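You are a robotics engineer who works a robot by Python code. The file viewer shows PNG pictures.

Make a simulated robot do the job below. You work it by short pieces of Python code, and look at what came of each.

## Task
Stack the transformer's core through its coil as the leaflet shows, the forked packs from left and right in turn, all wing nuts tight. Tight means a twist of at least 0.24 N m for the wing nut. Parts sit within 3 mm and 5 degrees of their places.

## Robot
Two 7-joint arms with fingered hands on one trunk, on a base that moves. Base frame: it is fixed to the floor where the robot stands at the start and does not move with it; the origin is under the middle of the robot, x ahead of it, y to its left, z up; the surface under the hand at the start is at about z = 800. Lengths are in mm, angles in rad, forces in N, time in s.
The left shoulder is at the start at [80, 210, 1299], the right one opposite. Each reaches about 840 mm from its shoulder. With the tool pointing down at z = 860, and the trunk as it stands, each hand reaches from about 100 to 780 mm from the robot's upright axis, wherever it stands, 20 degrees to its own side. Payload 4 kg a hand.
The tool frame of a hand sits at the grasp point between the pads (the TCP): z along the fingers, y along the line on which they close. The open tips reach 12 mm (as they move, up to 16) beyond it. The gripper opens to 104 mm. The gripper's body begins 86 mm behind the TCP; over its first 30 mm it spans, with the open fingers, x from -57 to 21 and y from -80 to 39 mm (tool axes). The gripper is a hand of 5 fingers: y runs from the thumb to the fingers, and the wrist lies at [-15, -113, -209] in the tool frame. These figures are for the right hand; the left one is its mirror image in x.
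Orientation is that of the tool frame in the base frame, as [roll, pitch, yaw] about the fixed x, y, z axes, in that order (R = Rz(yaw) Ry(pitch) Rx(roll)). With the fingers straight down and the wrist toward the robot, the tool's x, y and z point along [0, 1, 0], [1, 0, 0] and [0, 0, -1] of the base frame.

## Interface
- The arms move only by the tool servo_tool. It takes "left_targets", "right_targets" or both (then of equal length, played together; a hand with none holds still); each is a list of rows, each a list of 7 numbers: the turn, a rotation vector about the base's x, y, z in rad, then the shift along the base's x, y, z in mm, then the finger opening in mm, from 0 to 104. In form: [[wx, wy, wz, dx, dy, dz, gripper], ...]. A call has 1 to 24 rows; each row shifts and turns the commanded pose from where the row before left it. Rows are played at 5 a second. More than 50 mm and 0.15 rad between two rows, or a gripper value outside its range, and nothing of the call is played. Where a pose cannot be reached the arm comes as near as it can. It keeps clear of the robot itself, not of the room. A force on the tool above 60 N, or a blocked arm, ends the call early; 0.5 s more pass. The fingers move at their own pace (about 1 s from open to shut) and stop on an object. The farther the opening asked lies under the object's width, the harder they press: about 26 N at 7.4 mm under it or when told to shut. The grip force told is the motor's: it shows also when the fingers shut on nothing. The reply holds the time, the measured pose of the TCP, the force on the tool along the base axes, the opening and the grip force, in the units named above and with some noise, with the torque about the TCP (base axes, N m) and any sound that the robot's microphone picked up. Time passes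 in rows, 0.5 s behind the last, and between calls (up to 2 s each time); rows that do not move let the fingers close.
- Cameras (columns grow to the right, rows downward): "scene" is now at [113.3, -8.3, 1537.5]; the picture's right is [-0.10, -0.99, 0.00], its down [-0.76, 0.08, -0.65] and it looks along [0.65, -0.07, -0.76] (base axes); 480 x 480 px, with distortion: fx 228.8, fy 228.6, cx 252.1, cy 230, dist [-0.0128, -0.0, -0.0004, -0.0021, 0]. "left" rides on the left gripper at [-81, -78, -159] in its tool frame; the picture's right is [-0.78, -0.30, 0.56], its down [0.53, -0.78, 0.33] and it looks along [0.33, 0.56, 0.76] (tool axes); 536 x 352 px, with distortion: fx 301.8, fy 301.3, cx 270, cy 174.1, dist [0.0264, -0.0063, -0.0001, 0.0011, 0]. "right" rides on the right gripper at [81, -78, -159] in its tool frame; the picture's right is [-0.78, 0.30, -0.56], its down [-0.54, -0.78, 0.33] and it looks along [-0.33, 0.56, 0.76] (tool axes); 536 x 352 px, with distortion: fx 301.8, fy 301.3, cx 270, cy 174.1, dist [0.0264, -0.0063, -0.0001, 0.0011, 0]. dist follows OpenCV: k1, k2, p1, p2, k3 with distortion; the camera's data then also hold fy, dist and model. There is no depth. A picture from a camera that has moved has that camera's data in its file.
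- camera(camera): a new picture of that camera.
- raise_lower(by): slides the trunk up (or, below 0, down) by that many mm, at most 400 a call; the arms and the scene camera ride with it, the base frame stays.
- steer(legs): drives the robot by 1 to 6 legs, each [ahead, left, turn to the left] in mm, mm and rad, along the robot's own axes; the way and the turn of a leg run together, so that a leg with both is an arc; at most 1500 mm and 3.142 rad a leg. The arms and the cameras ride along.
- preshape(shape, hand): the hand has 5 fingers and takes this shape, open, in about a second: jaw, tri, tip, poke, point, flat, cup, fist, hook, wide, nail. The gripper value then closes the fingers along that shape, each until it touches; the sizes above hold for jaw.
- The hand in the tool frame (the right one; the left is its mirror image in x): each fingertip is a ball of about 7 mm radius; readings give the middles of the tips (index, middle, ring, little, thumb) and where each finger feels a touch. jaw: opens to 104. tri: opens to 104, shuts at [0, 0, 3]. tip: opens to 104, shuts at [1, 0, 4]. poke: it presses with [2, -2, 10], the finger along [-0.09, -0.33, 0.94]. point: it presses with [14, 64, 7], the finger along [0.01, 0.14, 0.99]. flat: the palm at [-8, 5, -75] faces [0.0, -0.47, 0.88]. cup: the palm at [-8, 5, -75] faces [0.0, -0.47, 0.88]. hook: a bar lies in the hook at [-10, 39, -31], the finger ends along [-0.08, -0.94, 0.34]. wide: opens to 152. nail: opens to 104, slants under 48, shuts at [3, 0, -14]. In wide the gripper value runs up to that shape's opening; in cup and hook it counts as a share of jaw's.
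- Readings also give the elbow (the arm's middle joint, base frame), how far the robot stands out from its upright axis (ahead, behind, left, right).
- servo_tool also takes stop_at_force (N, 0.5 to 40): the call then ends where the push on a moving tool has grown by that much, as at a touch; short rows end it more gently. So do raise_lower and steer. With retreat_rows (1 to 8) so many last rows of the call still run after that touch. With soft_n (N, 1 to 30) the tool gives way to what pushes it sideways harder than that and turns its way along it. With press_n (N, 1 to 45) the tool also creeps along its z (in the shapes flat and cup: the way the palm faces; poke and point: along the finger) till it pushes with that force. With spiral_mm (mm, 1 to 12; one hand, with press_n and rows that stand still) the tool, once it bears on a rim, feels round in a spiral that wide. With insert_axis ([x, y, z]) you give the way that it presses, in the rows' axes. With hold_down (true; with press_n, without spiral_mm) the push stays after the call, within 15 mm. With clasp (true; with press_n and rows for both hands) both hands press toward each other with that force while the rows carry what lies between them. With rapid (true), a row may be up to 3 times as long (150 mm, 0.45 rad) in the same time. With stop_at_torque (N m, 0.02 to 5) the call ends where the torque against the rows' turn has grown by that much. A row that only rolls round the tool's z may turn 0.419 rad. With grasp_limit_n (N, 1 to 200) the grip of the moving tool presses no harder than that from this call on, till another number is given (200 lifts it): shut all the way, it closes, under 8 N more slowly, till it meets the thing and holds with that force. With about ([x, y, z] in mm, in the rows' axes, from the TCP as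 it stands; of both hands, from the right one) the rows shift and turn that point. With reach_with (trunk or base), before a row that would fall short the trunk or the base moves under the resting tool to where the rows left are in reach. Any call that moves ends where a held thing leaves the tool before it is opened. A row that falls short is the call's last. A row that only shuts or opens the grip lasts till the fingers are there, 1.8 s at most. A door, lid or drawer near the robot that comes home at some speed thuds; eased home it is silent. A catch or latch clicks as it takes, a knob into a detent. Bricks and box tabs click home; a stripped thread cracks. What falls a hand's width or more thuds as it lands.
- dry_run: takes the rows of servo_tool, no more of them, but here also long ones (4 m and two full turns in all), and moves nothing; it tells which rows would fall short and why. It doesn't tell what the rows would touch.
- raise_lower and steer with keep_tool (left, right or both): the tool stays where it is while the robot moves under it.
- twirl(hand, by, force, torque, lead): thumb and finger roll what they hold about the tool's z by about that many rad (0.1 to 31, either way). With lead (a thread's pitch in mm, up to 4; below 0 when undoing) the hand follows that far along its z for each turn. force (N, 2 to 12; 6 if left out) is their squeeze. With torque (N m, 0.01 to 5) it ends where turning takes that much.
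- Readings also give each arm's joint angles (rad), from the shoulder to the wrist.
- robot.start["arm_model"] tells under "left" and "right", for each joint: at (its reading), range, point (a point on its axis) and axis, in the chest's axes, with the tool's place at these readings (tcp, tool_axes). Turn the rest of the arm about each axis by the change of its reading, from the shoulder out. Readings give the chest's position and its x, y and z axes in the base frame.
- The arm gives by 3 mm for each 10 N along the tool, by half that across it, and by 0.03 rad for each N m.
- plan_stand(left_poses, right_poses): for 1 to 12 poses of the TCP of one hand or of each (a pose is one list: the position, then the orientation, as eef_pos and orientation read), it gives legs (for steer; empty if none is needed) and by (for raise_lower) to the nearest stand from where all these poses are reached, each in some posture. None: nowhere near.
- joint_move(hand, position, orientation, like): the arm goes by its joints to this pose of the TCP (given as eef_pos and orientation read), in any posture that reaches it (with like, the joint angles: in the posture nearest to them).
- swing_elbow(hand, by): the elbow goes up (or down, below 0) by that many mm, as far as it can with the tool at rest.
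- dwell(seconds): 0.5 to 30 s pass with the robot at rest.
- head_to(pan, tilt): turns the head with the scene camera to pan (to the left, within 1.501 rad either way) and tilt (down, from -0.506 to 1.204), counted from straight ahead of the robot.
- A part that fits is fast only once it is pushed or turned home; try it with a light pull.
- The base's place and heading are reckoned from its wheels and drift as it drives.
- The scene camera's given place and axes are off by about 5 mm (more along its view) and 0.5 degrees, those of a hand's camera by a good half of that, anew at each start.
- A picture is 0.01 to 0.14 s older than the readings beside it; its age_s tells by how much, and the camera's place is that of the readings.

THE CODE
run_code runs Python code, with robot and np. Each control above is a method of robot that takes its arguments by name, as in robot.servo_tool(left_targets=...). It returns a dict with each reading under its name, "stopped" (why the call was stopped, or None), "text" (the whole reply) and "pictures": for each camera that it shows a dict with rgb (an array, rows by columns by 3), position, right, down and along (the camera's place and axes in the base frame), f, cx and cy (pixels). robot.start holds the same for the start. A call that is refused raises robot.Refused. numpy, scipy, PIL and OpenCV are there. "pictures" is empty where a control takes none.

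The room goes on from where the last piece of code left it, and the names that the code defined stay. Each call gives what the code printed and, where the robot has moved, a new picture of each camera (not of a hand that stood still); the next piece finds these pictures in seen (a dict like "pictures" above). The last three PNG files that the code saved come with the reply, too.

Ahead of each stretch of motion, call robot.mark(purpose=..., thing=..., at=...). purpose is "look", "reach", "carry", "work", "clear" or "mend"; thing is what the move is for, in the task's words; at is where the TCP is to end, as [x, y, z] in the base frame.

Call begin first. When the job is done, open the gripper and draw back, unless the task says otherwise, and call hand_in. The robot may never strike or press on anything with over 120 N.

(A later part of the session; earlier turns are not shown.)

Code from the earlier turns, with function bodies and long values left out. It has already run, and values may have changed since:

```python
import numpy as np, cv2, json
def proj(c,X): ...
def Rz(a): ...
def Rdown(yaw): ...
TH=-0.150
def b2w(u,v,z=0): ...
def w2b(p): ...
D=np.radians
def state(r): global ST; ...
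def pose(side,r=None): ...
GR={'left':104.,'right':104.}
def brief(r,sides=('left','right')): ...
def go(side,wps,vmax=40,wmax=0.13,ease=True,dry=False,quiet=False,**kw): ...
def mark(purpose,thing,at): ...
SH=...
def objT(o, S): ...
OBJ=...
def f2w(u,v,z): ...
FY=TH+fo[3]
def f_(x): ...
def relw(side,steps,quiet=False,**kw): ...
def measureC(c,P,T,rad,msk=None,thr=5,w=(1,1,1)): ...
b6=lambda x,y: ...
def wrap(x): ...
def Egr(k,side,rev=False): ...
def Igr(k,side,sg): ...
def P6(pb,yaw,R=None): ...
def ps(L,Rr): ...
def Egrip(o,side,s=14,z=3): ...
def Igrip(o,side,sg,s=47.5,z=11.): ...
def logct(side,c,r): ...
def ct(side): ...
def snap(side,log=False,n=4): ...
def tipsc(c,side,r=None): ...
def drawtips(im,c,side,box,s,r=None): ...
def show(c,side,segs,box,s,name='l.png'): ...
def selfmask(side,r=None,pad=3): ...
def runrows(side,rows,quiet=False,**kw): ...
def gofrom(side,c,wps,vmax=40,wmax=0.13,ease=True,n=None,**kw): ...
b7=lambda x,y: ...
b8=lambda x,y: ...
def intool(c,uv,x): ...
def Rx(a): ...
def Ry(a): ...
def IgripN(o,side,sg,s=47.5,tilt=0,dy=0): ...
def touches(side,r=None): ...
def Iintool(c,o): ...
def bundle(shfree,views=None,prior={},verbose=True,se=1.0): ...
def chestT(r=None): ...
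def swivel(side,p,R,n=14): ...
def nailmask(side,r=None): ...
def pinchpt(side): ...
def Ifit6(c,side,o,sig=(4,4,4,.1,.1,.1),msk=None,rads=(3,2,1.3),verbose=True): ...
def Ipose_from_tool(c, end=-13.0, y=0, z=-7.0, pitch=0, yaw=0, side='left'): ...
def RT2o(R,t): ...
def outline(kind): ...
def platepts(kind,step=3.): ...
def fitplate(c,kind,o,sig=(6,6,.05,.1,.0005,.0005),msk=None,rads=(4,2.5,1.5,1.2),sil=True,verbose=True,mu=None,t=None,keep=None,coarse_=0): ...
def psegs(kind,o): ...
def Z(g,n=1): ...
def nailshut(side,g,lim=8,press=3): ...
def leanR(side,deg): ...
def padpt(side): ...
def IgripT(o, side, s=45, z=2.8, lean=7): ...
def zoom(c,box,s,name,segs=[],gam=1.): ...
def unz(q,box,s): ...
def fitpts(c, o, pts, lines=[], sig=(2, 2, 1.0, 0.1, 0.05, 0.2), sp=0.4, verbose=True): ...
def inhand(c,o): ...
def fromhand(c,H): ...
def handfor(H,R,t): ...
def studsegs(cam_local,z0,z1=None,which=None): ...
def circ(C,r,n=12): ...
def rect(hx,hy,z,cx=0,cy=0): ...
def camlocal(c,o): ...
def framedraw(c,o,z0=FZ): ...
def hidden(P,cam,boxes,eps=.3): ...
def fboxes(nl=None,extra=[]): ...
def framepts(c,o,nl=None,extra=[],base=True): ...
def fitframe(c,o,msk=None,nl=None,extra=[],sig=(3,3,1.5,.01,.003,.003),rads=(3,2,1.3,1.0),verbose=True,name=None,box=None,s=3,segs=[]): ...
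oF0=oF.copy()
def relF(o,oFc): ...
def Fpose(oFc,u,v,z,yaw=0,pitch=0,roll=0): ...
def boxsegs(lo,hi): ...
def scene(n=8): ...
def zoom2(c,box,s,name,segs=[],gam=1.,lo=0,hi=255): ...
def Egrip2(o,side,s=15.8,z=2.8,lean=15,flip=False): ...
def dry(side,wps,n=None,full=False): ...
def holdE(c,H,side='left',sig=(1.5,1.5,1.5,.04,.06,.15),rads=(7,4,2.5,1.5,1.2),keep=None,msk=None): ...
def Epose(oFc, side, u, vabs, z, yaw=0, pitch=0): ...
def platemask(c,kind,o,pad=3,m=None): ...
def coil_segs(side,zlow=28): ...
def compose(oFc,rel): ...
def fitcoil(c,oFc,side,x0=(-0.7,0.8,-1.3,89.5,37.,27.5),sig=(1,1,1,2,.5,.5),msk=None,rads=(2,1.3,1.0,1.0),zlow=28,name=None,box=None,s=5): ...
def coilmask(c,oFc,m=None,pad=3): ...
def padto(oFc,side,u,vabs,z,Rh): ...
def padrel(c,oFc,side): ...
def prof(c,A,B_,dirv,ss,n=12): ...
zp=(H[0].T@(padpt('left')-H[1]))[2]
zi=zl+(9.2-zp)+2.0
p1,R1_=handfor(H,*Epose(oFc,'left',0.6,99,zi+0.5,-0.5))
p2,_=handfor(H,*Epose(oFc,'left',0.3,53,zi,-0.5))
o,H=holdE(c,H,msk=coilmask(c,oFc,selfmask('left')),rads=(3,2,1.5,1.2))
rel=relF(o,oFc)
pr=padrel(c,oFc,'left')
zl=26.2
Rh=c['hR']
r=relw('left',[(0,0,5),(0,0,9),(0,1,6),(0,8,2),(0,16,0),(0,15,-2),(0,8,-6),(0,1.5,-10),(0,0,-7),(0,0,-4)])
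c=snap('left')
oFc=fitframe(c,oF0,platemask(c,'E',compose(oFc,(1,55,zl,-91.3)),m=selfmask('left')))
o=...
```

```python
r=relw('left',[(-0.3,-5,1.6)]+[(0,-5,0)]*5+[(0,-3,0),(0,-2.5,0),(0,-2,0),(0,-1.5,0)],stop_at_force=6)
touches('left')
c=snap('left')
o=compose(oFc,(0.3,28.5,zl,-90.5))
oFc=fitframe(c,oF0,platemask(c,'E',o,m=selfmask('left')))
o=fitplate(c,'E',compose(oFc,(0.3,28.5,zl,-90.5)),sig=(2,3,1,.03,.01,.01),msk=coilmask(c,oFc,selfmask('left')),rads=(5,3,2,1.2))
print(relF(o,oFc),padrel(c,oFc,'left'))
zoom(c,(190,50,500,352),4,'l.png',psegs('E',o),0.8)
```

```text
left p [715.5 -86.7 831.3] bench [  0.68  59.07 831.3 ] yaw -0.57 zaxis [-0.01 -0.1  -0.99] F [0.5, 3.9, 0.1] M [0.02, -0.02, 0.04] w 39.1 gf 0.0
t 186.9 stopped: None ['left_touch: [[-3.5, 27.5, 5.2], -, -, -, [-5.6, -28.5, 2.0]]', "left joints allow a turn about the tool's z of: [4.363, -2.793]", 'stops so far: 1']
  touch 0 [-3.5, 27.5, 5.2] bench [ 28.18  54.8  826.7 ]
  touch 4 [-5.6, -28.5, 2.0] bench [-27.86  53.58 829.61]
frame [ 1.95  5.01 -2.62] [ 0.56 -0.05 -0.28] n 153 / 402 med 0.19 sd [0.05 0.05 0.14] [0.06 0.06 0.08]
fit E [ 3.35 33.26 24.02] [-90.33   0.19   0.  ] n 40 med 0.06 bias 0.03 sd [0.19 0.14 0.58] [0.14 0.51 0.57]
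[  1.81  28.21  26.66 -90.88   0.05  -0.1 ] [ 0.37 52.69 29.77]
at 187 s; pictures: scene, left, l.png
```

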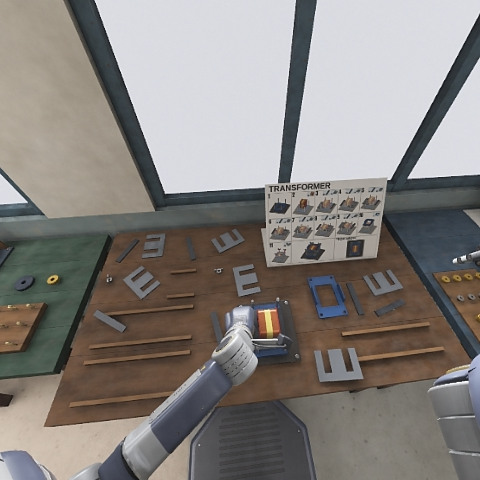

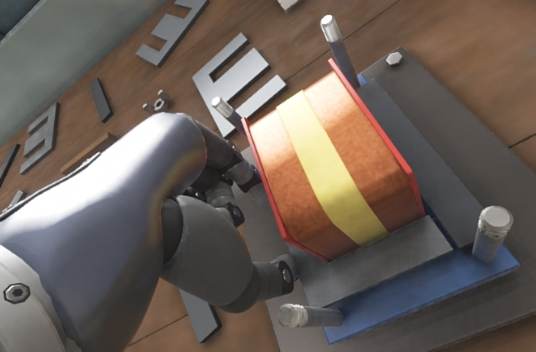

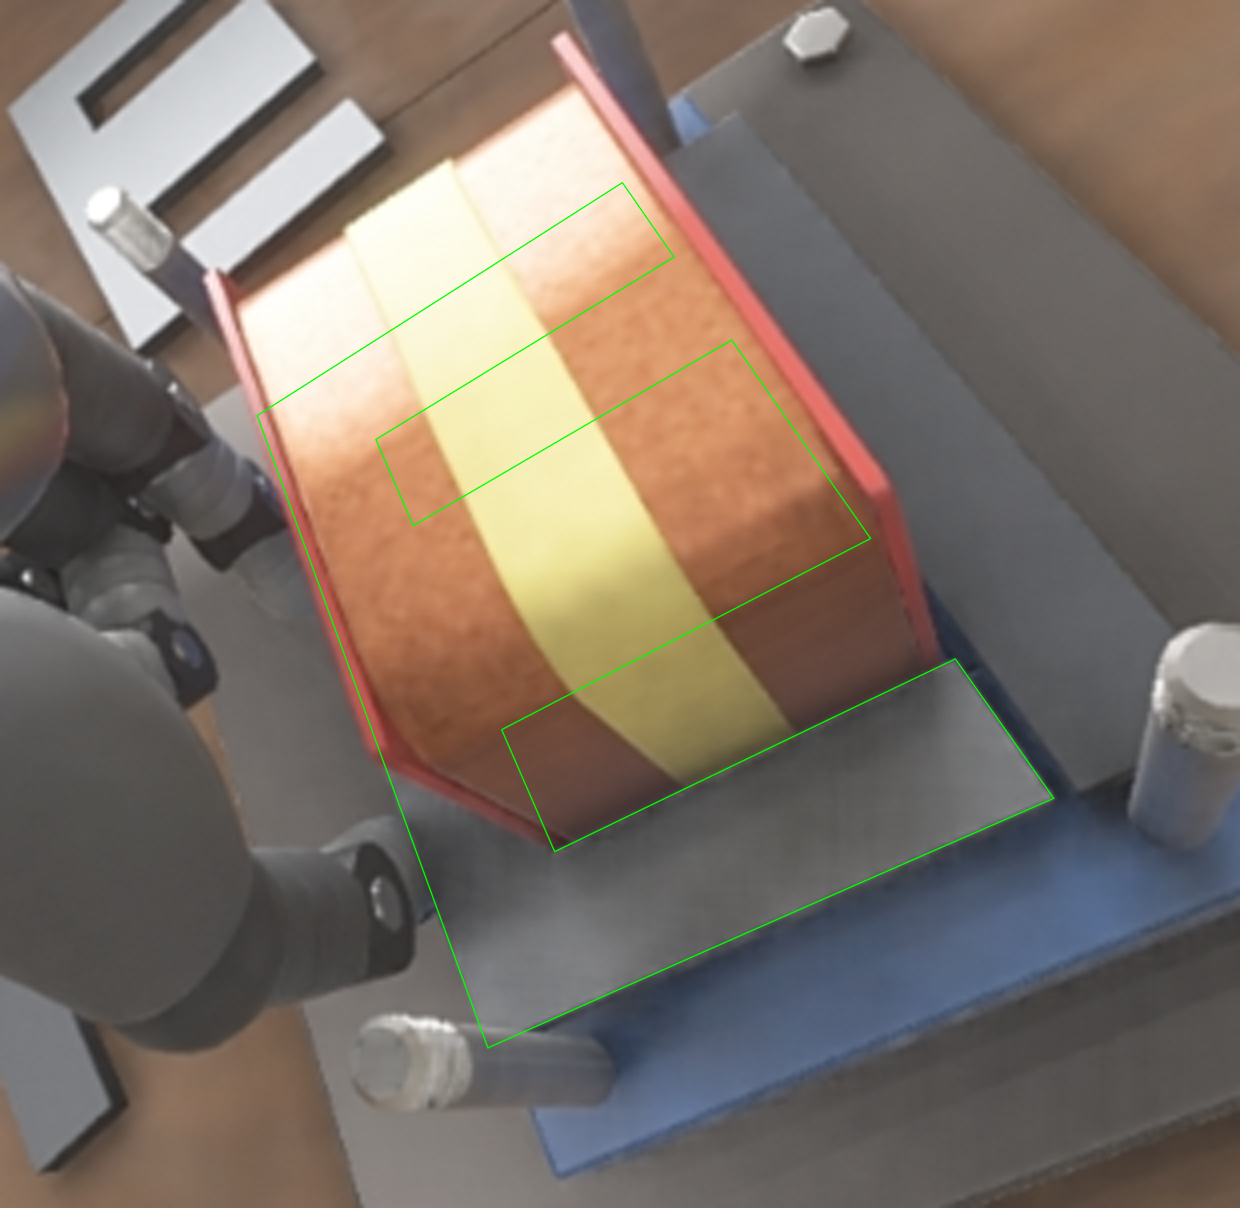

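```python
FV=[dict(c=c,nl=1,side='left')]
NL=1
def pinchpt(side): return np.array([-0.8 if side=='left' else 0.5,0,-7.5])
oi=OBJ['I1'][1].copy()
pg,Rg=IgripN(oi,'left',-1,s=0); print(w2b(pg),np.degrees(np.arctan2(Rg[1,1],Rg[0,1])-TH))
mark('clear','forked pack',pg+[0,0,62])
p0,R0=pose('left')
r=go('left',[(p0+Rz(FY)@np.array([0,18,3]),R0,39),(p0+Rz(FY)@np.array([4,55,22]),Rdown(TH-0.25),39),(pg+[0,0,62],Rg,39)],vmax=25,wmax=.14)
r=state(robot.preshape(shape='nail',hand='left')); GR['left']=104
c=snap('left')
oi=fitplate(c,'I',oi,sig=(8,8,1.5,.15,.001,.001),msk=selfmask('left'),coarse_=10)
show(c,'left',psegs('I',oi),(100,40,500,352),3)
scc=scene(); zoom2(scc,(190,290,310,380),5.5,'s.png',psegs('I',oi),0.8)
```

```text
[ 18.88 150.16 792.5 ] -70.73557621686366
left p [748.1   0.7 855. ] bench [ 19.85 150.36 855.  ] yaw -70.63 zaxis [-0.  0. -1.] F [1.4, 0.4, -0.8] M [-0.03, 0.0, 0.0] w 39.6 gf 0.0
t 189.6 stopped: None ["left joints allow a turn about the tool's z of: [1.047, -2.443]", 'stops so far: 1']
fit I [ 17.97 154.81  -0.71] [14.65 -0.01 -0.  ] n 111 med 0.13 bias -0.1 sd [0.37 0.35 1.36] [0.09 0.06 0.06]
at 190 s; pictures: scene, left, l.png, s.png
```

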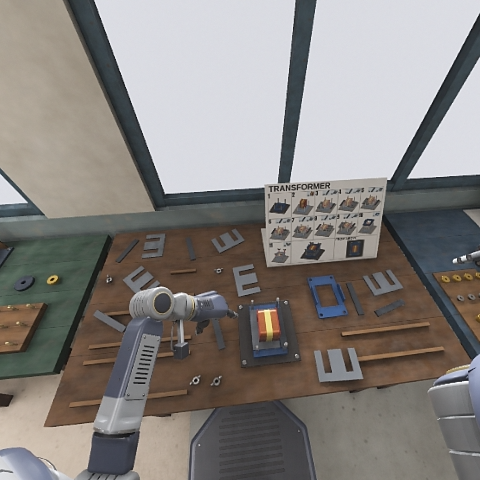

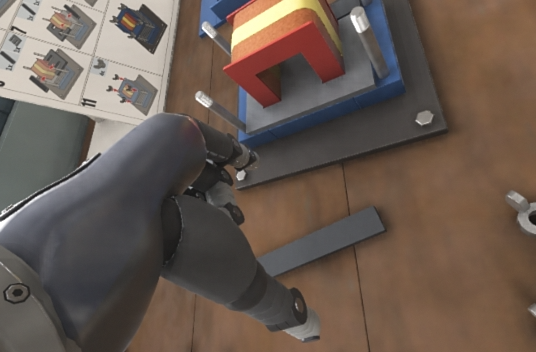

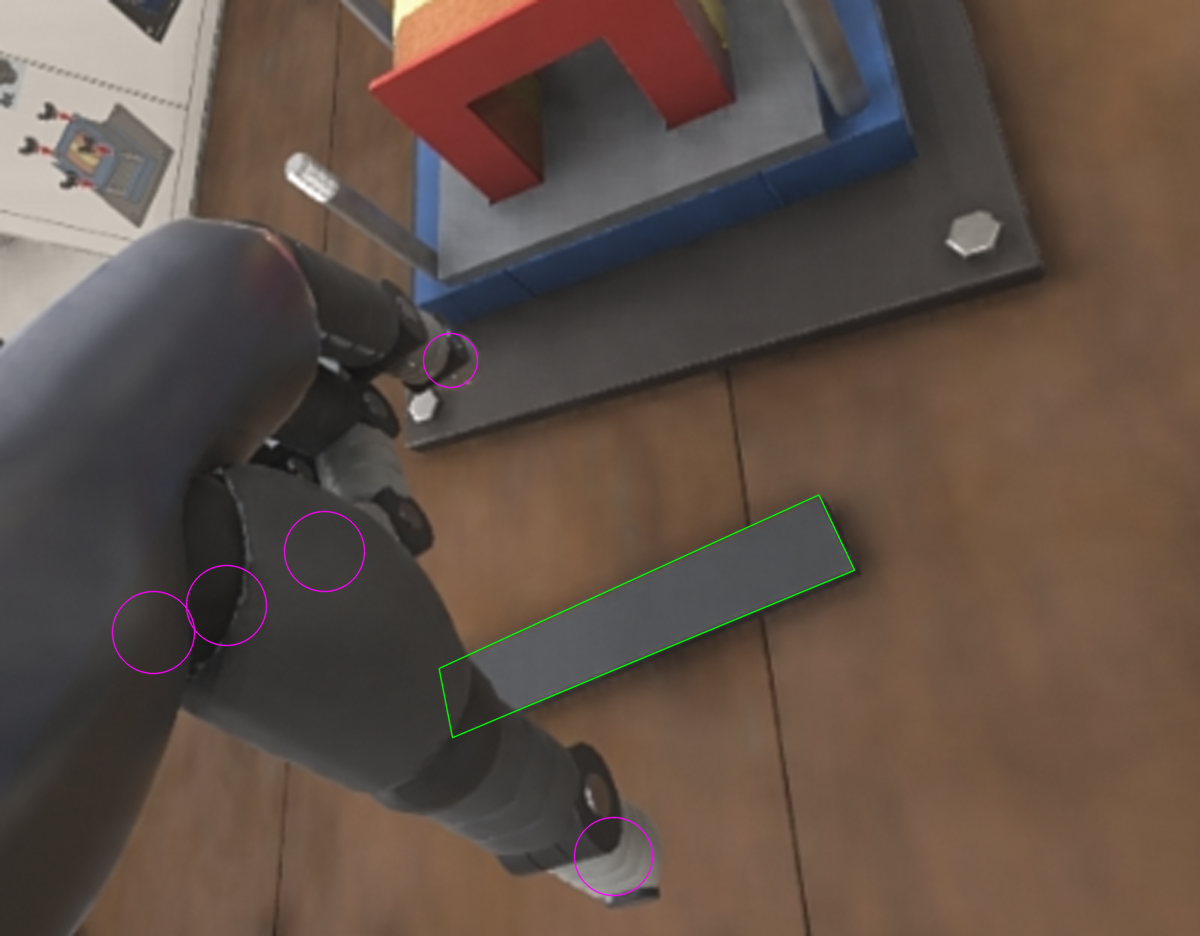

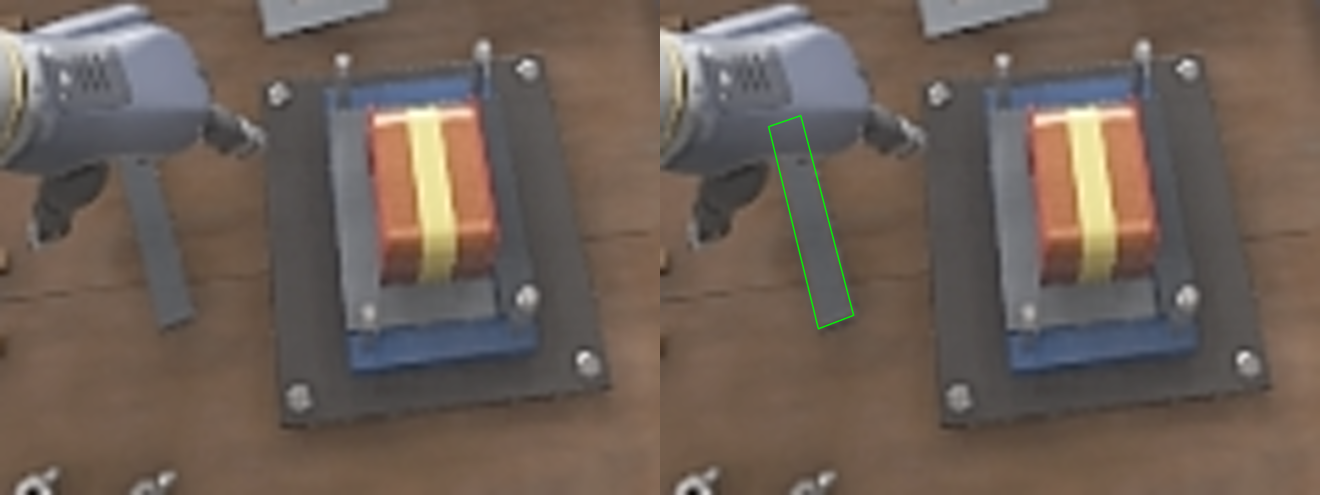

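```python
def score(c,kind,o,msk):
    P,T,N=platepts(kind); R,t=objT(o,SH); Pt=(P+[0,0,SH['t']])@R.T+t
    i,m,n=measureC(c,Pt,T@R.T,1.5,msk,thr=6); r=((proj(c,Pt[i])-m)*n).sum(1)
    return np.exp(-(r/.5)**2).sum()
def holdfit(c,H,side,kind,pivot,pitches=(-15,-10,-5,0,5,10,15),msk=None,sig=(1.5,1.5,1.2,.04,.08,.1)):
    msk=nailmask(side) if msk is None else msk; best=None
    for a in pitches:
        Q=Ry(D(a)); Hh=(Q@H[0],Q@(H[1]-pivot)+pivot)
        try: o=fitplate(c,kind,fromhand(c,Hh),sig=sig,msk=msk,verbose=False,rads=(5,3,1.5,1.2))
        except Exception as e: continue
        s=score(c,kind,o,msk)
        if best is None or s>best[0]: best=(s,o)
    o=best[1]; Hn=inhand(c,o); print('held: score',round(best[0],1),'o',o[:3],np.degrees(o[3:]),'pivot in part',Hn[0].T@(pivot-Hn[1]))
    return o,Hn
def sgI(o,side,yaw):
    # choose the end so that the hand's yaw is nearest to yaw (bench, deg)
    best=None
    for sg in (1,-1):
        _,R=IgripN(o,side,sg,s=0); y=np.degrees(np.arctan2(R[1,1],R[0,1])-TH); d=abs((y-yaw+180)%360-180)
        if best is None or d<best[0]: best=(d,sg)
    return best[1]
def nailpickI(side,c,o,yaw,thing='straight pack',lift=30):
    sg=sgI(o,side,yaw); o=o.copy()
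    pg,Rg=IgripN(o,side,sg,s=0); mark('reach',thing,pg)
    r=gofrom(side,c,[(pg+[0,0,42],Rg,29),(pg+[0,0,30],Rg,29),(pg+[0,0,15],Rg,29)],vmax=8,quiet=True)
    c=snap(side); o[2]=0
    o=fitplate(c,'I',o,sig=(3,3,.7,.05,.001,.001),msk=nailmask(side),coarse_=3)
    pg,Rg=IgripN(o,side,sg,s=0); H=(Rg.T@objT(o,SH)[0],Rg.T@(objT(o,SH)[1]-pg))
    r=gofrom(side,c,[(pg+[0,0,3],Rg,29)],vmax=7,quiet=True)
    r=nailshut(side,29)
    r=relw(side,[(0,0,4)]+[(0,0,8)]*int((lift-4)//8))
    c=snap(side); o,H=holdfit(c,H,side,'I',pinchpt(side))
    return c,o,H,r
c,o,H,r=nailpickI('left',c,oi,-75)
show(c,'left',psegs('I',o),(180,100,420,352),4)
```

```text
fit I [ 17.18 154.8   -0.16] [14.62 -0.01 -0.01] n 86 med 0.19 bias -0.01 sd [0.23 0.3  0.67] [0.14 0.06 0.06]
down [ 18.79 154.04 792.8 ] [0.0, -0.2, 5.3] None
left p [747.9   4.1 792.7] bench [ 19.15 153.69 792.7 ] yaw -75.45 zaxis [-0.   -0.01 -1.  ] F [0.4, -0.5, 0.8] M [0.01, 0.0, 0.01] w 21.6 gf 0.0
t 195.6 stopped: None ['left_mean force: [0.02, -0.89, 3.11]', 'left_touch: [[-7.6, 9.6, -9.1], -, -, -, [-0.3, -22.0, -8.7]]', 'right_mean force: [-0.03, -0.19, -0.17]', "left joints allow a turn about the tool's z of: [2.967, -4.189]", 'stops so far: 1']
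  touch 0 [-7.6, 9.6, -9.1] bench [ 14.22 142.53 801.87]
  touch 4 [-0.3, -22.0, -8.7] bench [ 13.34 174.95 801.3 ]
left p [747.5   5.  820.2] bench [ 18.62 154.52 820.2 ] yaw -75.45 zaxis [-0. -0. -1.] F [-0.3, 0.5, -0.2] M [0.0, 0.03, -0.01] w 0.0 gf 0.1
t 197.1 stopped: None ["left joints allow a turn about the tool's z of: [1.222, -2.793]", 'stops so far: 1']
held: score 7.2 o [ 18.91 153.94  25.7 ] [14.57 -0.55 -4.62] pivot in part [-0.   -0.17  0.04]
at 197 s; pictures: scene, left, l.png
```

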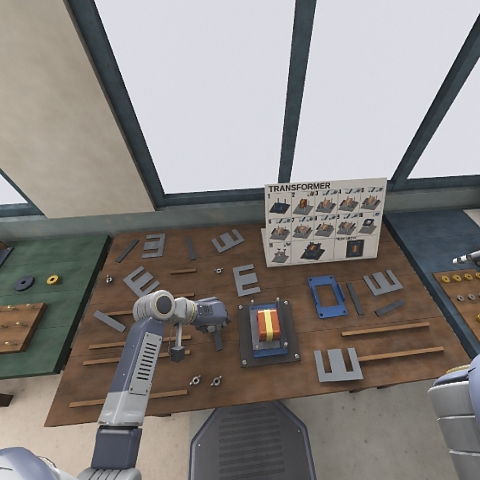

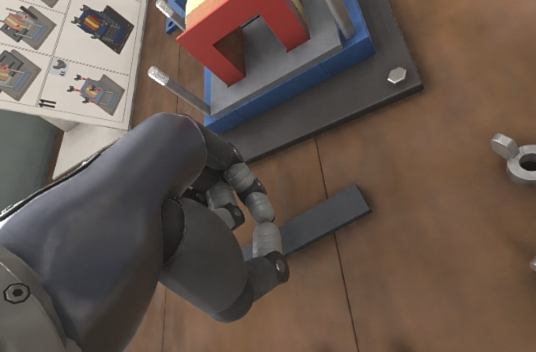

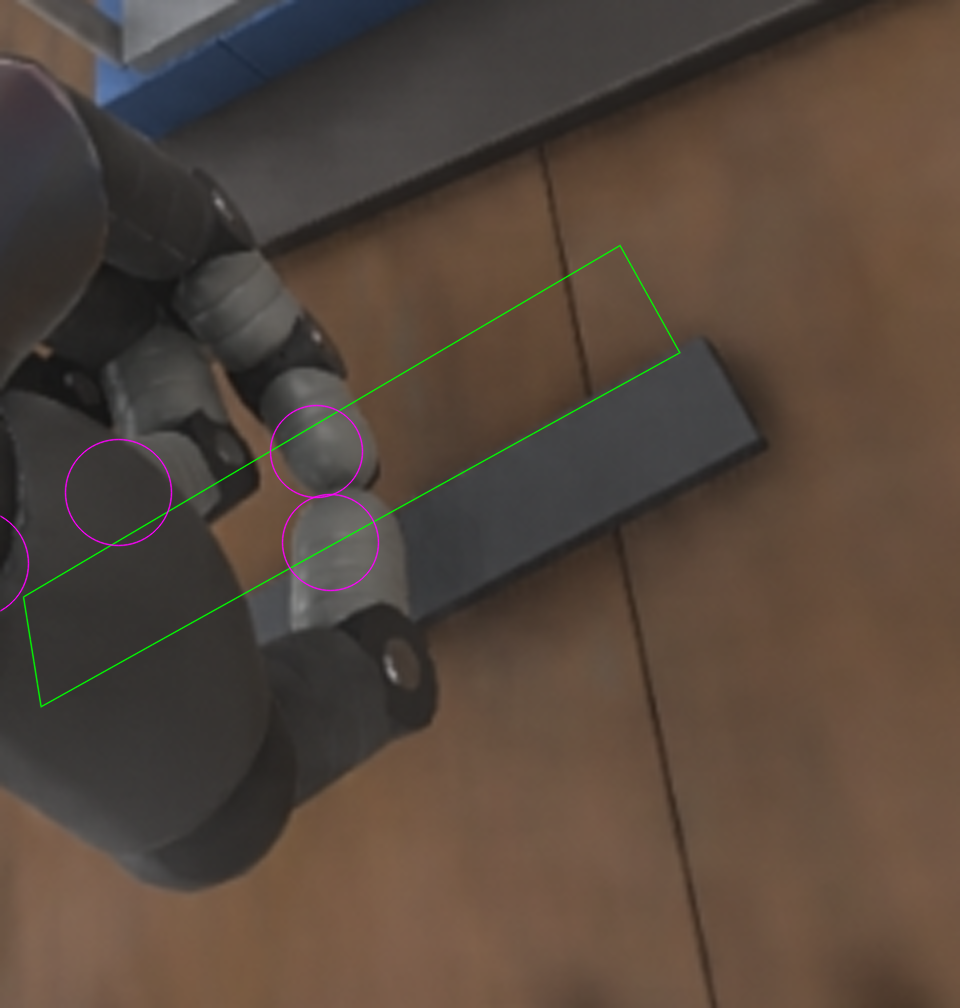

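```python
def nailshut(side,g,lim=8,press=3):
    r=runrows(side,Z(g,2),press_n=press,quiet=True)
    p,R=pose(side); print('down',w2b(p),r[side+'_ft_force'],r['stopped'],r.get(side+'_touch'))
    for k in range(3):
        r=runrows(side,Z(0,3 if k==0 else 2),press_n=press,grasp_limit_n=lim,quiet=True)
        print(' shut',r[side+'_gripper_width'],r[side+'_gripper_force'],r[side+'_ft_force'],r.get(side+'_touch'),r['stopped'])
        if r[side+'_gripper_force']>lim*.7: break
    return r
def nailpickI(side,c,o,yaw,thing='straight pack',lift=30,purpose='reach',hs=(42,30,15),dest=None):
    sg=sgI(o,side,yaw); o=o.copy()
    pg,Rg=IgripN(o,side,sg,s=0); mark(purpose,thing,pg)
    r=gofrom(side,c,[(pg+[0,0,h],Rg,29) for h in hs],vmax=8 if len(hs)>1 else 4,quiet=True)
    c=snap(side); o[2]=0
    o=fitplate(c,'I',o,sig=(3,3,.7,.05,.001,.001),msk=nailmask(side),coarse_=3)
    pg,Rg=IgripN(o,side,sg,s=0); H=(Rg.T@objT(o,SH)[0],Rg.T@(objT(o,SH)[1]-pg))
    r=gofrom(side,c,[(pg+[0,0,3.5],Rg,29)],vmax=7,quiet=True)
    r=nailshut(side,29)
    if not(r[side+'_gripper_force']>5 and r[side+'_gripper_width']>8): print('NO GRIP'); return snap(side),o,None,r
    if dest is not None: mark('carry',thing,dest)
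    r=relw(side,[(0,0,4)]+[(0,0,8)]*int((lift-4)//8))
    c=snap(side); o,H=holdfit(c,H,side,'I',pinchpt(side))
    return c,o,H,r
oi=fitplate(c,'I',oi,sig=(4,4,.7,.1,.001,.001),msk=nailmask('left'),coarse_=5)
c,o,H,r=nailpickI('left',c,oi,-75,purpose='mend',hs=(14,),dest=b2w(-28,275,808))
show(c,'left',psegs('I',o),(180,100,420,352),4)
```

```text
fit I [ 16.69 159.88  -1.  ] [13.33 -0.01 -0.01] n 82 med 0.2 bias -0.16 sd [0.21 0.26 0.67] [0.15 0.06 0.06]
fit I [ 15.17 160.71  -0.19] [13.42 -0.01 -0.02] n 80 med 0.14 bias -0.13 sd [0.22 0.3  0.66] [0.13 0.06 0.06]
down [ 15.25 161.39 793.8 ] [-0.6, 0.1, 1.2] None [[-5.8, 18.2, -6.7], None, None, None, None]
 shut 14.8 8.2 [-0.1, 0.2, 4.2] [[-0.6, 9.6, -8.9], None, None, None, [0.9, -10.1, -9.7]] None
left p [746.   12.4 820. ] bench [ 16.03 161.61 820.  ] yaw -76.54 zaxis [ 0. -0. -1.] F [0.0, -0.3, -1.4] M [-0.01, 0.04, 0.03] w 13.5 gf 8.0
t 202.6 stopped: None ['left_touch: [[0.3, 9.1, -9.4], -, -, -, [-1.1, -10.1, -8.4]]', "left joints allow a turn about the tool's z of: [1.222, -2.793]", 'stops so far: 1']
held: score 40.1 o [ 18.08 160.96  27.76] [15.13  1.12 -4.44] pivot in part [-0.51 -1.61  1.13]
at 203 s; pictures: scene, left, l.png
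```

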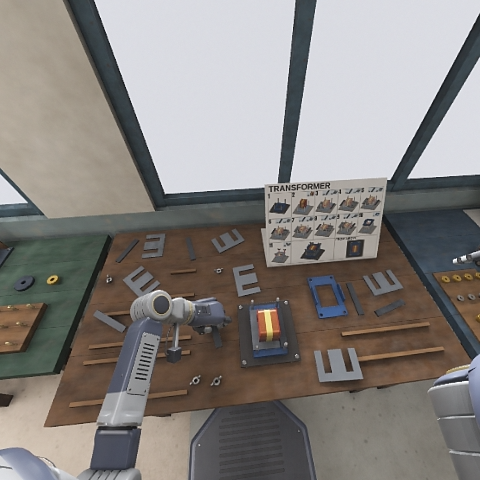

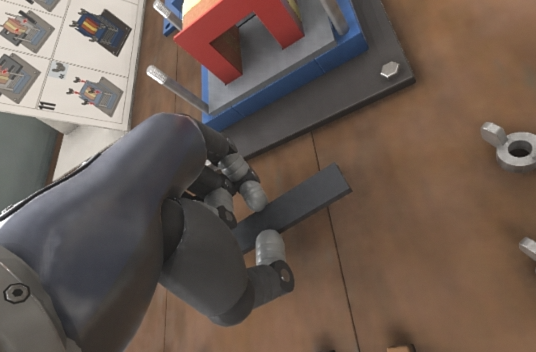

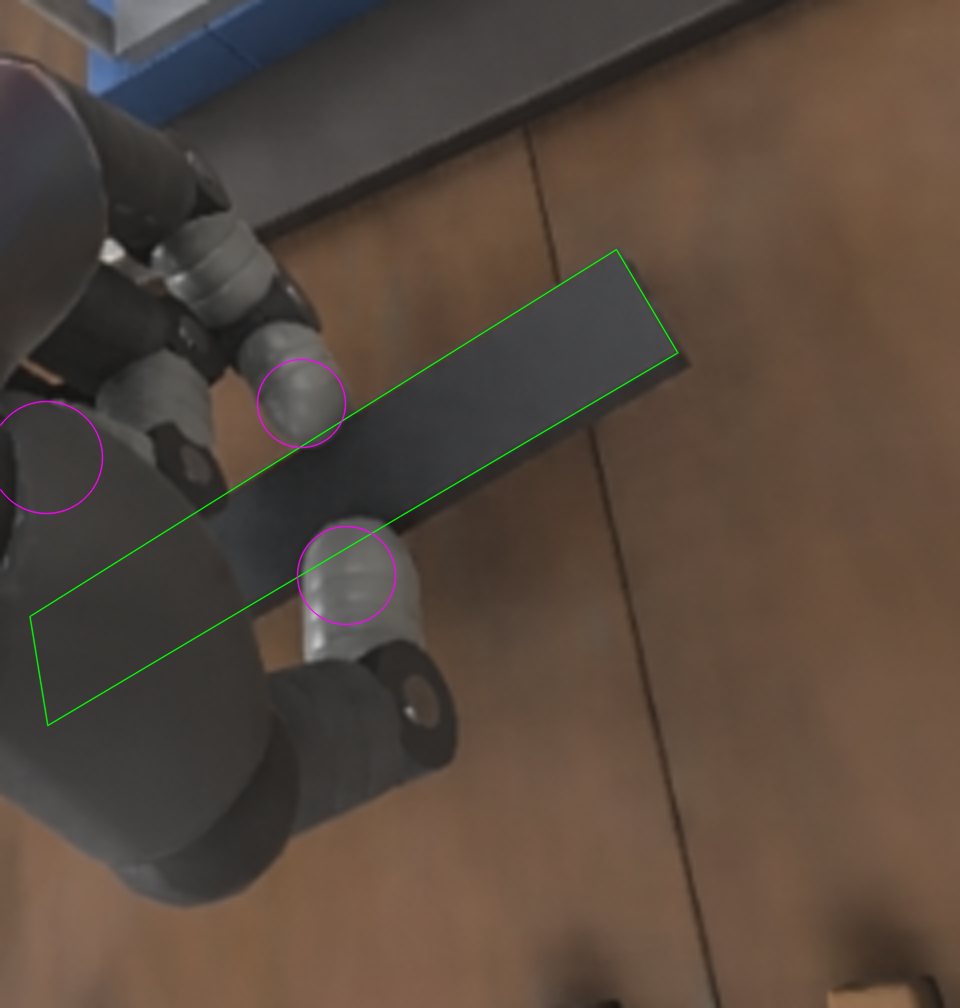

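```python
def Bpose(u,v,z,yaw=0,pitch=0,roll=0): return Rz(TH+D(yaw))@Ry(D(pitch))@Rx(D(roll)), b2w(u,v,800+z)
def levelH(H,pivot):
    # the same hold with the part's tilt taken out (it settles level on the strips)
    x=H[0][:,0].copy(); x[2]=0; x/=np.linalg.norm(x); z=np.array([0,0,-1.]); R=np.c_[x,np.cross(z,x),z]
    pp=H[0].T@(pivot-H[1]); return R,pivot-R@pp
def lay(side,c,H,u,v,yaw,g,via=[],ztop=13.9,hov=11,vmax=30,stop=3.5,pivot=None):
    Hl=levelH(H,pinchpt(side) if pivot is None else pivot)
    ph,Rh=handfor(Hl,*Bpose(u,v,ztop,yaw))
    r=gofrom(side,c,via+[(ph+[0,0,hov+12],Rh,0),(ph+[0,0,hov],Rh,0)],vmax=vmax,quiet=True)
    if r['stopped']: brief(r,(side,)); return r
    c=snap(side); print('hover',w2b(c['hp']),r[side+'_ft_force'],r[side+'_gripper_width'])
    r=gofrom(side,c,[(ph+[0,0,-0.7],Rh,0)],n=4,stop_at_force=stop)
    r=runrows(side,Z(g,1),quiet=True)
    return r
p0,R0=pose('left')
r=lay('left',c,H,-28,272,0,30,via=[(p0+Rz(TH)@np.array([-8,30,12]),R0,0)])
c=snap('left')
oI1=fitplate(c,'I',np.array([-28,272,13.9,0,0,0]),sig=(4,4,1.0,.1,.02,.02),msk=nailmask('left'),coarse_=5)
show(c,'left',psegs('I',oI1),(180,100,420,352),4)
```

```text
hover [-31.81 270.5  816.76] [-0.4, -0.2, -0.1] 13.5
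left p [720.6 128.5 808.6] bench [-26.44 272.61 808.6 ] yaw -91.89 zaxis [ 0.  0. -1.] F [0.8, 0.4, 1.4] M [0.07, 0.01, -0.03] w 13.3 gf 7.7
t 206.0 stopped: stopped in row 4 (left hand): the force on the tool changed by as much as was asked; the commanded pose now lies on the row's line, as far along as the tool got ['left_touch: [[-0.5, 9.2, -8.1], -, -, -, [0.0, -10.0, -9.1]]', "left joints allow a turn about the tool's z of: [0.524, -1.745]", 'stops so far: 1', "stopped in row 4 (left hand): the force on the tool changed by as much as was asked; the commanded pose now lies on the row's line, as far along as the tool got"]
fit I [-26.89 273.27  13.58] [-5.05 -0.5   0.53] n 79 med 0.16 bias -0.13 sd [0.26 0.48 0.89] [0.36 0.7  0.67]
at 207 s; pictures: scene, left, l.png
```

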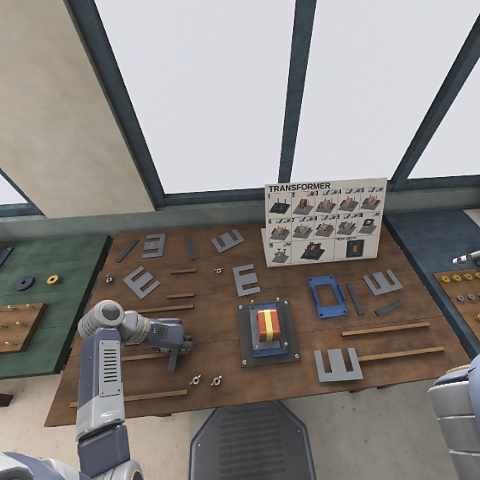

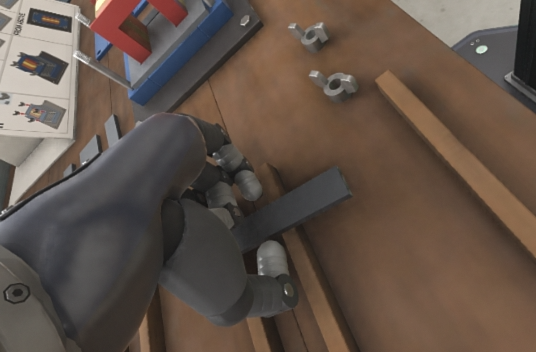

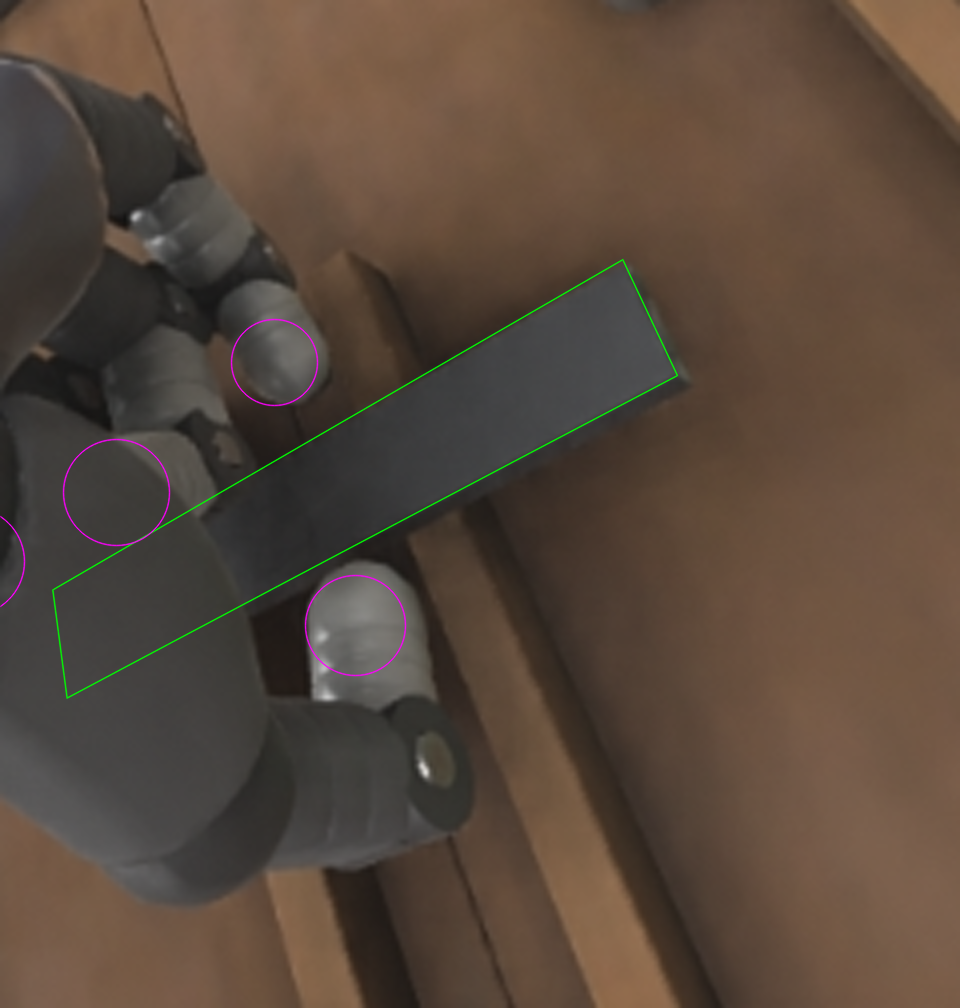

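```python
OBJ['I1']=('I',oI1)
def EgripN(o,side,flip=False,s=15.8,tilt=0):
    R,t=objT(o,SH)
    Rg=R@Rdown((np.pi/2 if side=='left' else -np.pi/2)+(np.pi if flip else 0))@Rx(D(tilt))
    return R@np.array([s,0,0])+t-Rg@pinchpt(side),Rg
oe=OBJ['E1'][1].copy()
pg,Rg=EgripN(oe,'left'); print(w2b(pg))
mark('reach','forked pack',pg)
p0,R0=pose('left')
wps=[(p0+[0,0,22],R0,30),(b2w(40,230,862),Rdown(TH-1.1),45),(b2w(160,110,850),Rdown(TH),45),(pg+[0,0,24],Rg,45)]
dry('left',wps)
r=go('left',wps,vmax=35,wmax=.14)
print(r['left_fingertips'])
c=snap('left')
oe=fitplate(c,'E',oe,sig=(4,4,1.5,.05,.001,.001),msk=nailmask('left'),coarse_=4)
show(c,'left',psegs('E',oe),(170,100,420,352),4)
scc=scene(); zoom2(scc,(190,240,310,340),5.5,'s.png',psegs('E',oe),0.8)
```

```text
[179.17  58.73 792.5 ]
every row is in reach
left p [ 890.6 -115.3  816. ] bench [178.09  56.95 816.  ] yaw 8.6 zaxis [ 0.    0.01 -1.  ] F [-0.1, 0.4, 0.5] M [0.01, 0.04, 0.01] w 43.9 gf 0.2
t 211.2 stopped: None ["left joints allow a turn about the tool's z of: [2.269, -1.222]", 'stops so far: 1']
[[-0.8, 30.7, -13.8], [7.6, -4.3, -47.7], [25.5, -6.7, -56.3], [36.4, -7.6, -62.2], [-1.3, -29.7, -13.5]]
fit E [177.31  73.46  -1.13] [-81.8   0.    0. ] n 139 med 0.04 bias -0.04 sd [0.06 0.08 0.14] [0.05 0.06 0.05]
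at 211 s; pictures: scene, left, l.png, s.png
```

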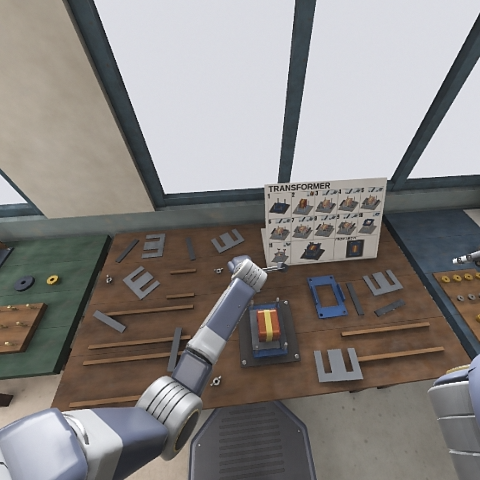

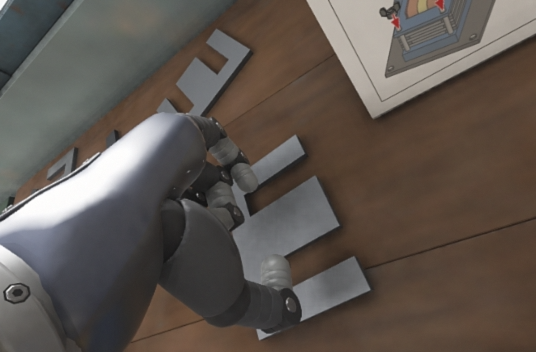

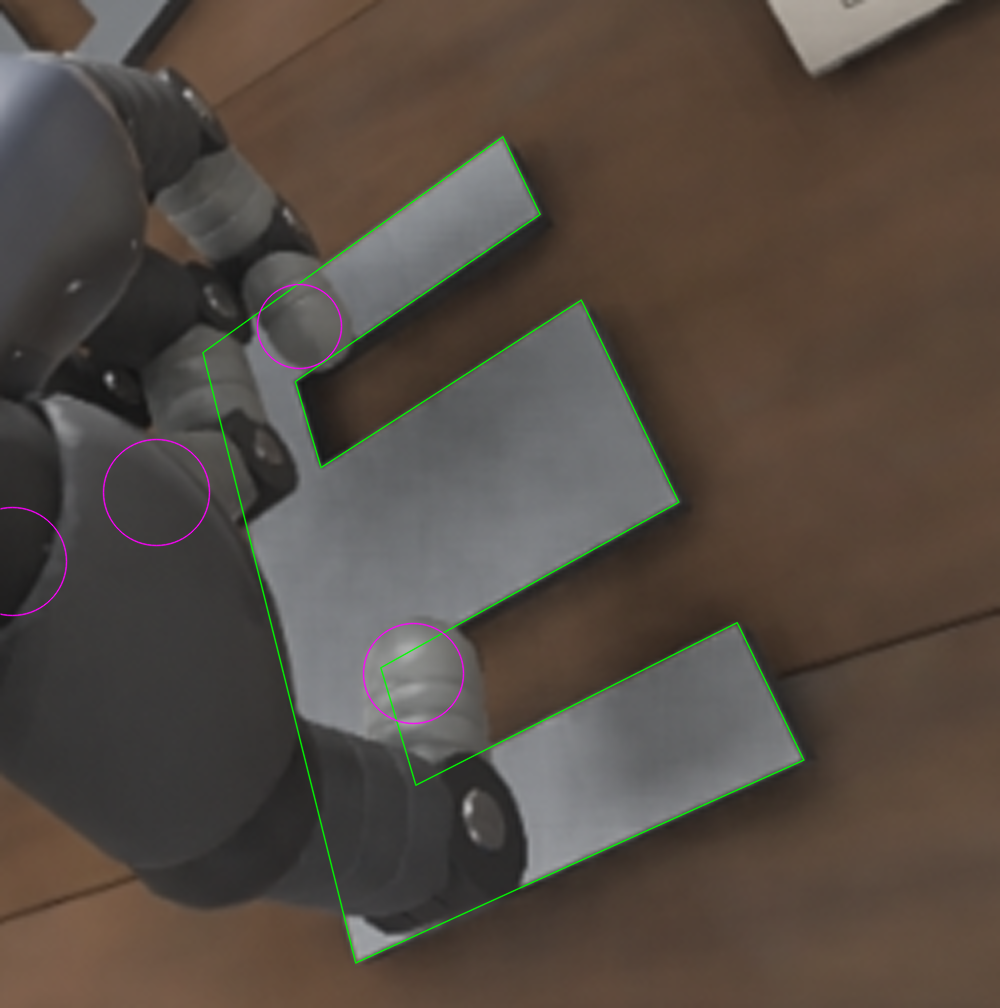

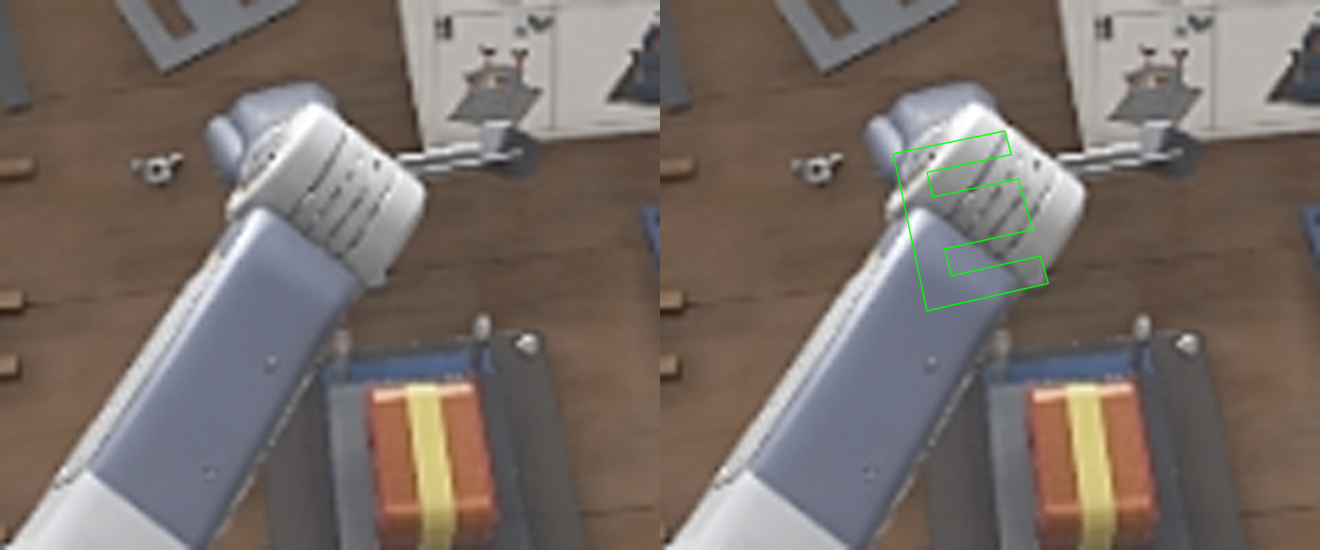

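```python
pg,Rg=EgripN(oe,'left',tilt=2.5)
H=(Rg.T@objT(oe,SH)[0],Rg.T@(objT(oe,SH)[1]-pg))
r=gofrom('left',c,[(pg+[0,0,12],Rg,44),(pg+[0,0,5],Rg,44)],vmax=6,stop_at_force=3)
r=nailshut('left',44,lim=11)
print(r['left_fingertips']); touches('left')
c=snap('left')
o=fitplate(c,'E',oe,sig=(3,3,1.5,.05,.02,.02),msk=nailmask('left'))
H=inhand(c,o); print(H[0].T@(pinchpt('left')-H[1]))
for t_ in r['left_touch']:
    if t_: print('touch in E',H[0].T@(np.array(t_)-H[1]))
show(c,'left',psegs('E',o),(170,100,420,352),4)
```

```text
left p [ 894.  -113.2  797.6] bench [181.14  59.54 797.6 ] yaw 8.31 zaxis [-0.04 -0.   -1.  ] F [-0.6, -0.5, 1.7] M [-0.01, -0.05, 0.0] w 43.8 gf 0.0
t 212.6 stopped: None ['left_touch: [[-0.8, 37.9, -10.0], -, -, -, -]', "left joints allow a turn about the tool's z of: [2.094, -1.047]", 'stops so far: 1']
down [179.31  60.27 797.6 ] [-0.3, -0.2, 2.5] None [[-1.2, 38.0, -9.5], None, None, None, None]
 shut 32.2 10.8 [0.5, 2.9, 4.6] [[0.6, 18.3, -7.8], None, None, None, [2.3, -20.1, -6.7]] None
[[-2.1, 22.5, -13.7], [8.4, -3.2, -57.0], [24.5, -5.9, -63.8], [35.1, -6.3, -68.8], [-1.4, -24.8, -14.0]]
  touch 0 [0.6, 18.3, -7.8] bench [197.93  64.06 804.31]
  touch 4 [2.3, -20.1, -6.7] bench [159.68  60.11 804.65]
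fit E [176.78  73.51  -0.88] [-81.8    0.13   0.18] n 132 med 0.05 bias -0.06 sd [0.07 0.1  0.17] [0.05 0.14 0.18]
[14.27  0.98  4.98]
touch in E [12.76 19.27  4.53]
touch in E [ 11.29 -19.15   4.99]
at 215 s; pictures: scene, left, l.png
```

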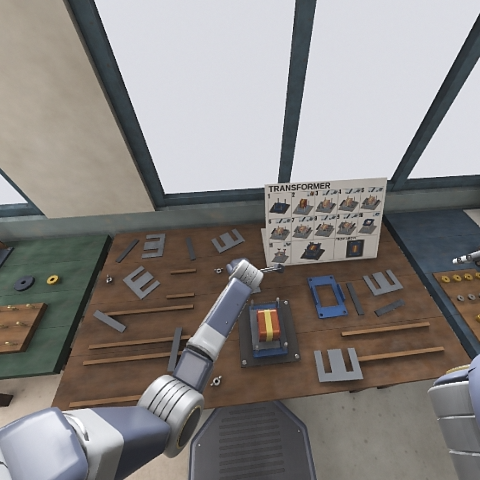

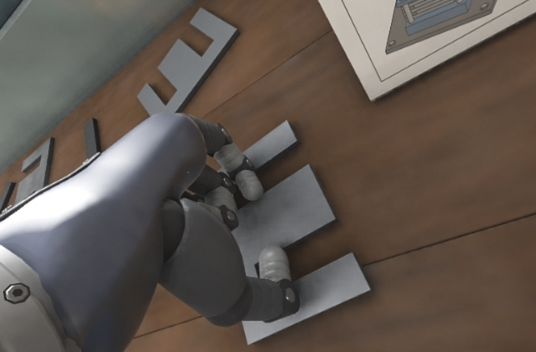

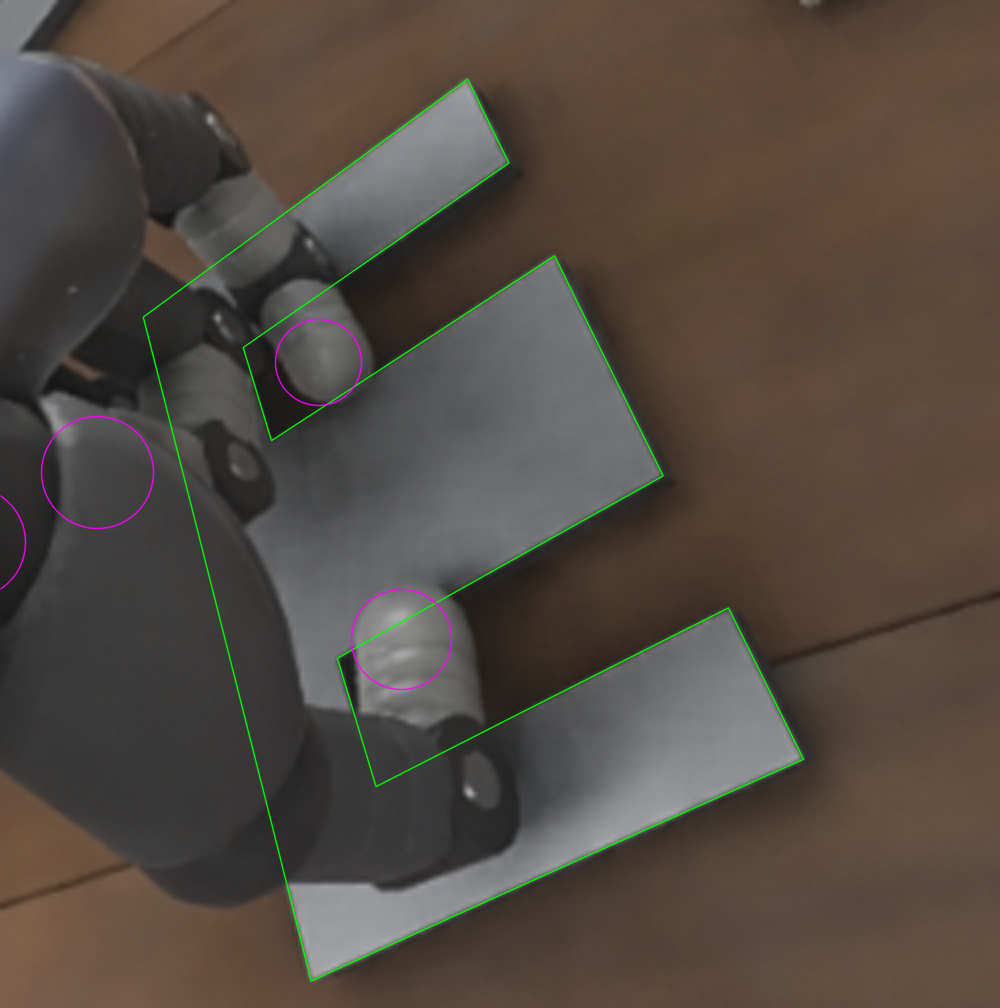

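```python
mark('mend','forked pack',pg)
r=runrows('left',Z(36.5,1),quiet=True); print(r['left_gripper_width'],r['left_fingertips'],r.get('left_touch'))
R,t=objT(o,SH); d=R@np.array([2.0,-0.7,0]); w=c['hR'][:,0]*D(-1.5)
r=runrows('left',[[*map(float,w),*map(float,d),36.5]],quiet=True)
r=nailshut('left',36.5,lim=11,press=4)
print(r['left_fingertips']); touches('left')
c=snap('left')
o=fitplate(c,'E',o,sig=(3,3,1.5,.05,.02,.02),msk=nailmask('left'))
H=inhand(c,o); print(H[0].T@(pinchpt('left')-H[1]))
for t_ in r['left_touch']:
    if t_: print('touch in E',H[0].T@(np.array(t_)-H[1]))
show(c,'left',psegs('E',o),(170,100,420,352),4)
```

```text
35.5 [[-2.1, 23.9, -14.3], [8.2, -3.2, -57.6], [25.2, -4.7, -64.6], [36.9, -5.9, -69.0], [-1.9, -27.4, -14.0]] [[-0.5, 35.5, -10.5], None, None, None, None]
down [178.33  58.71 796.6 ] [-1.0, -0.2, 2.9] None [[-1.8, 19.8, -10.1], None, None, None, [0.3, -36.6, -8.8]]
 shut 33.8 8.0 [0.6, 1.6, 3.5] [[-0.4, 18.5, -10.2], None, None, None, [0.4, -24.4, -9.3]] None
[[-1.5, 24.1, -14.2], [8.9, -4.2, -51.4], [24.9, -7.3, -60.4], [36.0, -8.0, -64.9], [-1.5, -25.9, -14.8]]
  touch 0 [-0.4, 18.5, -10.2] bench [197.8   59.34 804.53]
  touch 4 [0.4, -24.4, -9.3] bench [155.24  53.84 804.25]
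fit E [178.82  73.31  -0.25] [-81.94   0.11  -0.08] n 127 med 0.04 bias -0.04 sd [0.08 0.1  0.2 ] [0.05 0.14 0.2 ]
[16.69 -0.33  3.82]
touch in E [16.2  18.21  6.23]
touch in E [ 15.58 -24.7    5.98]
at 219 s; pictures: scene, l.png
```

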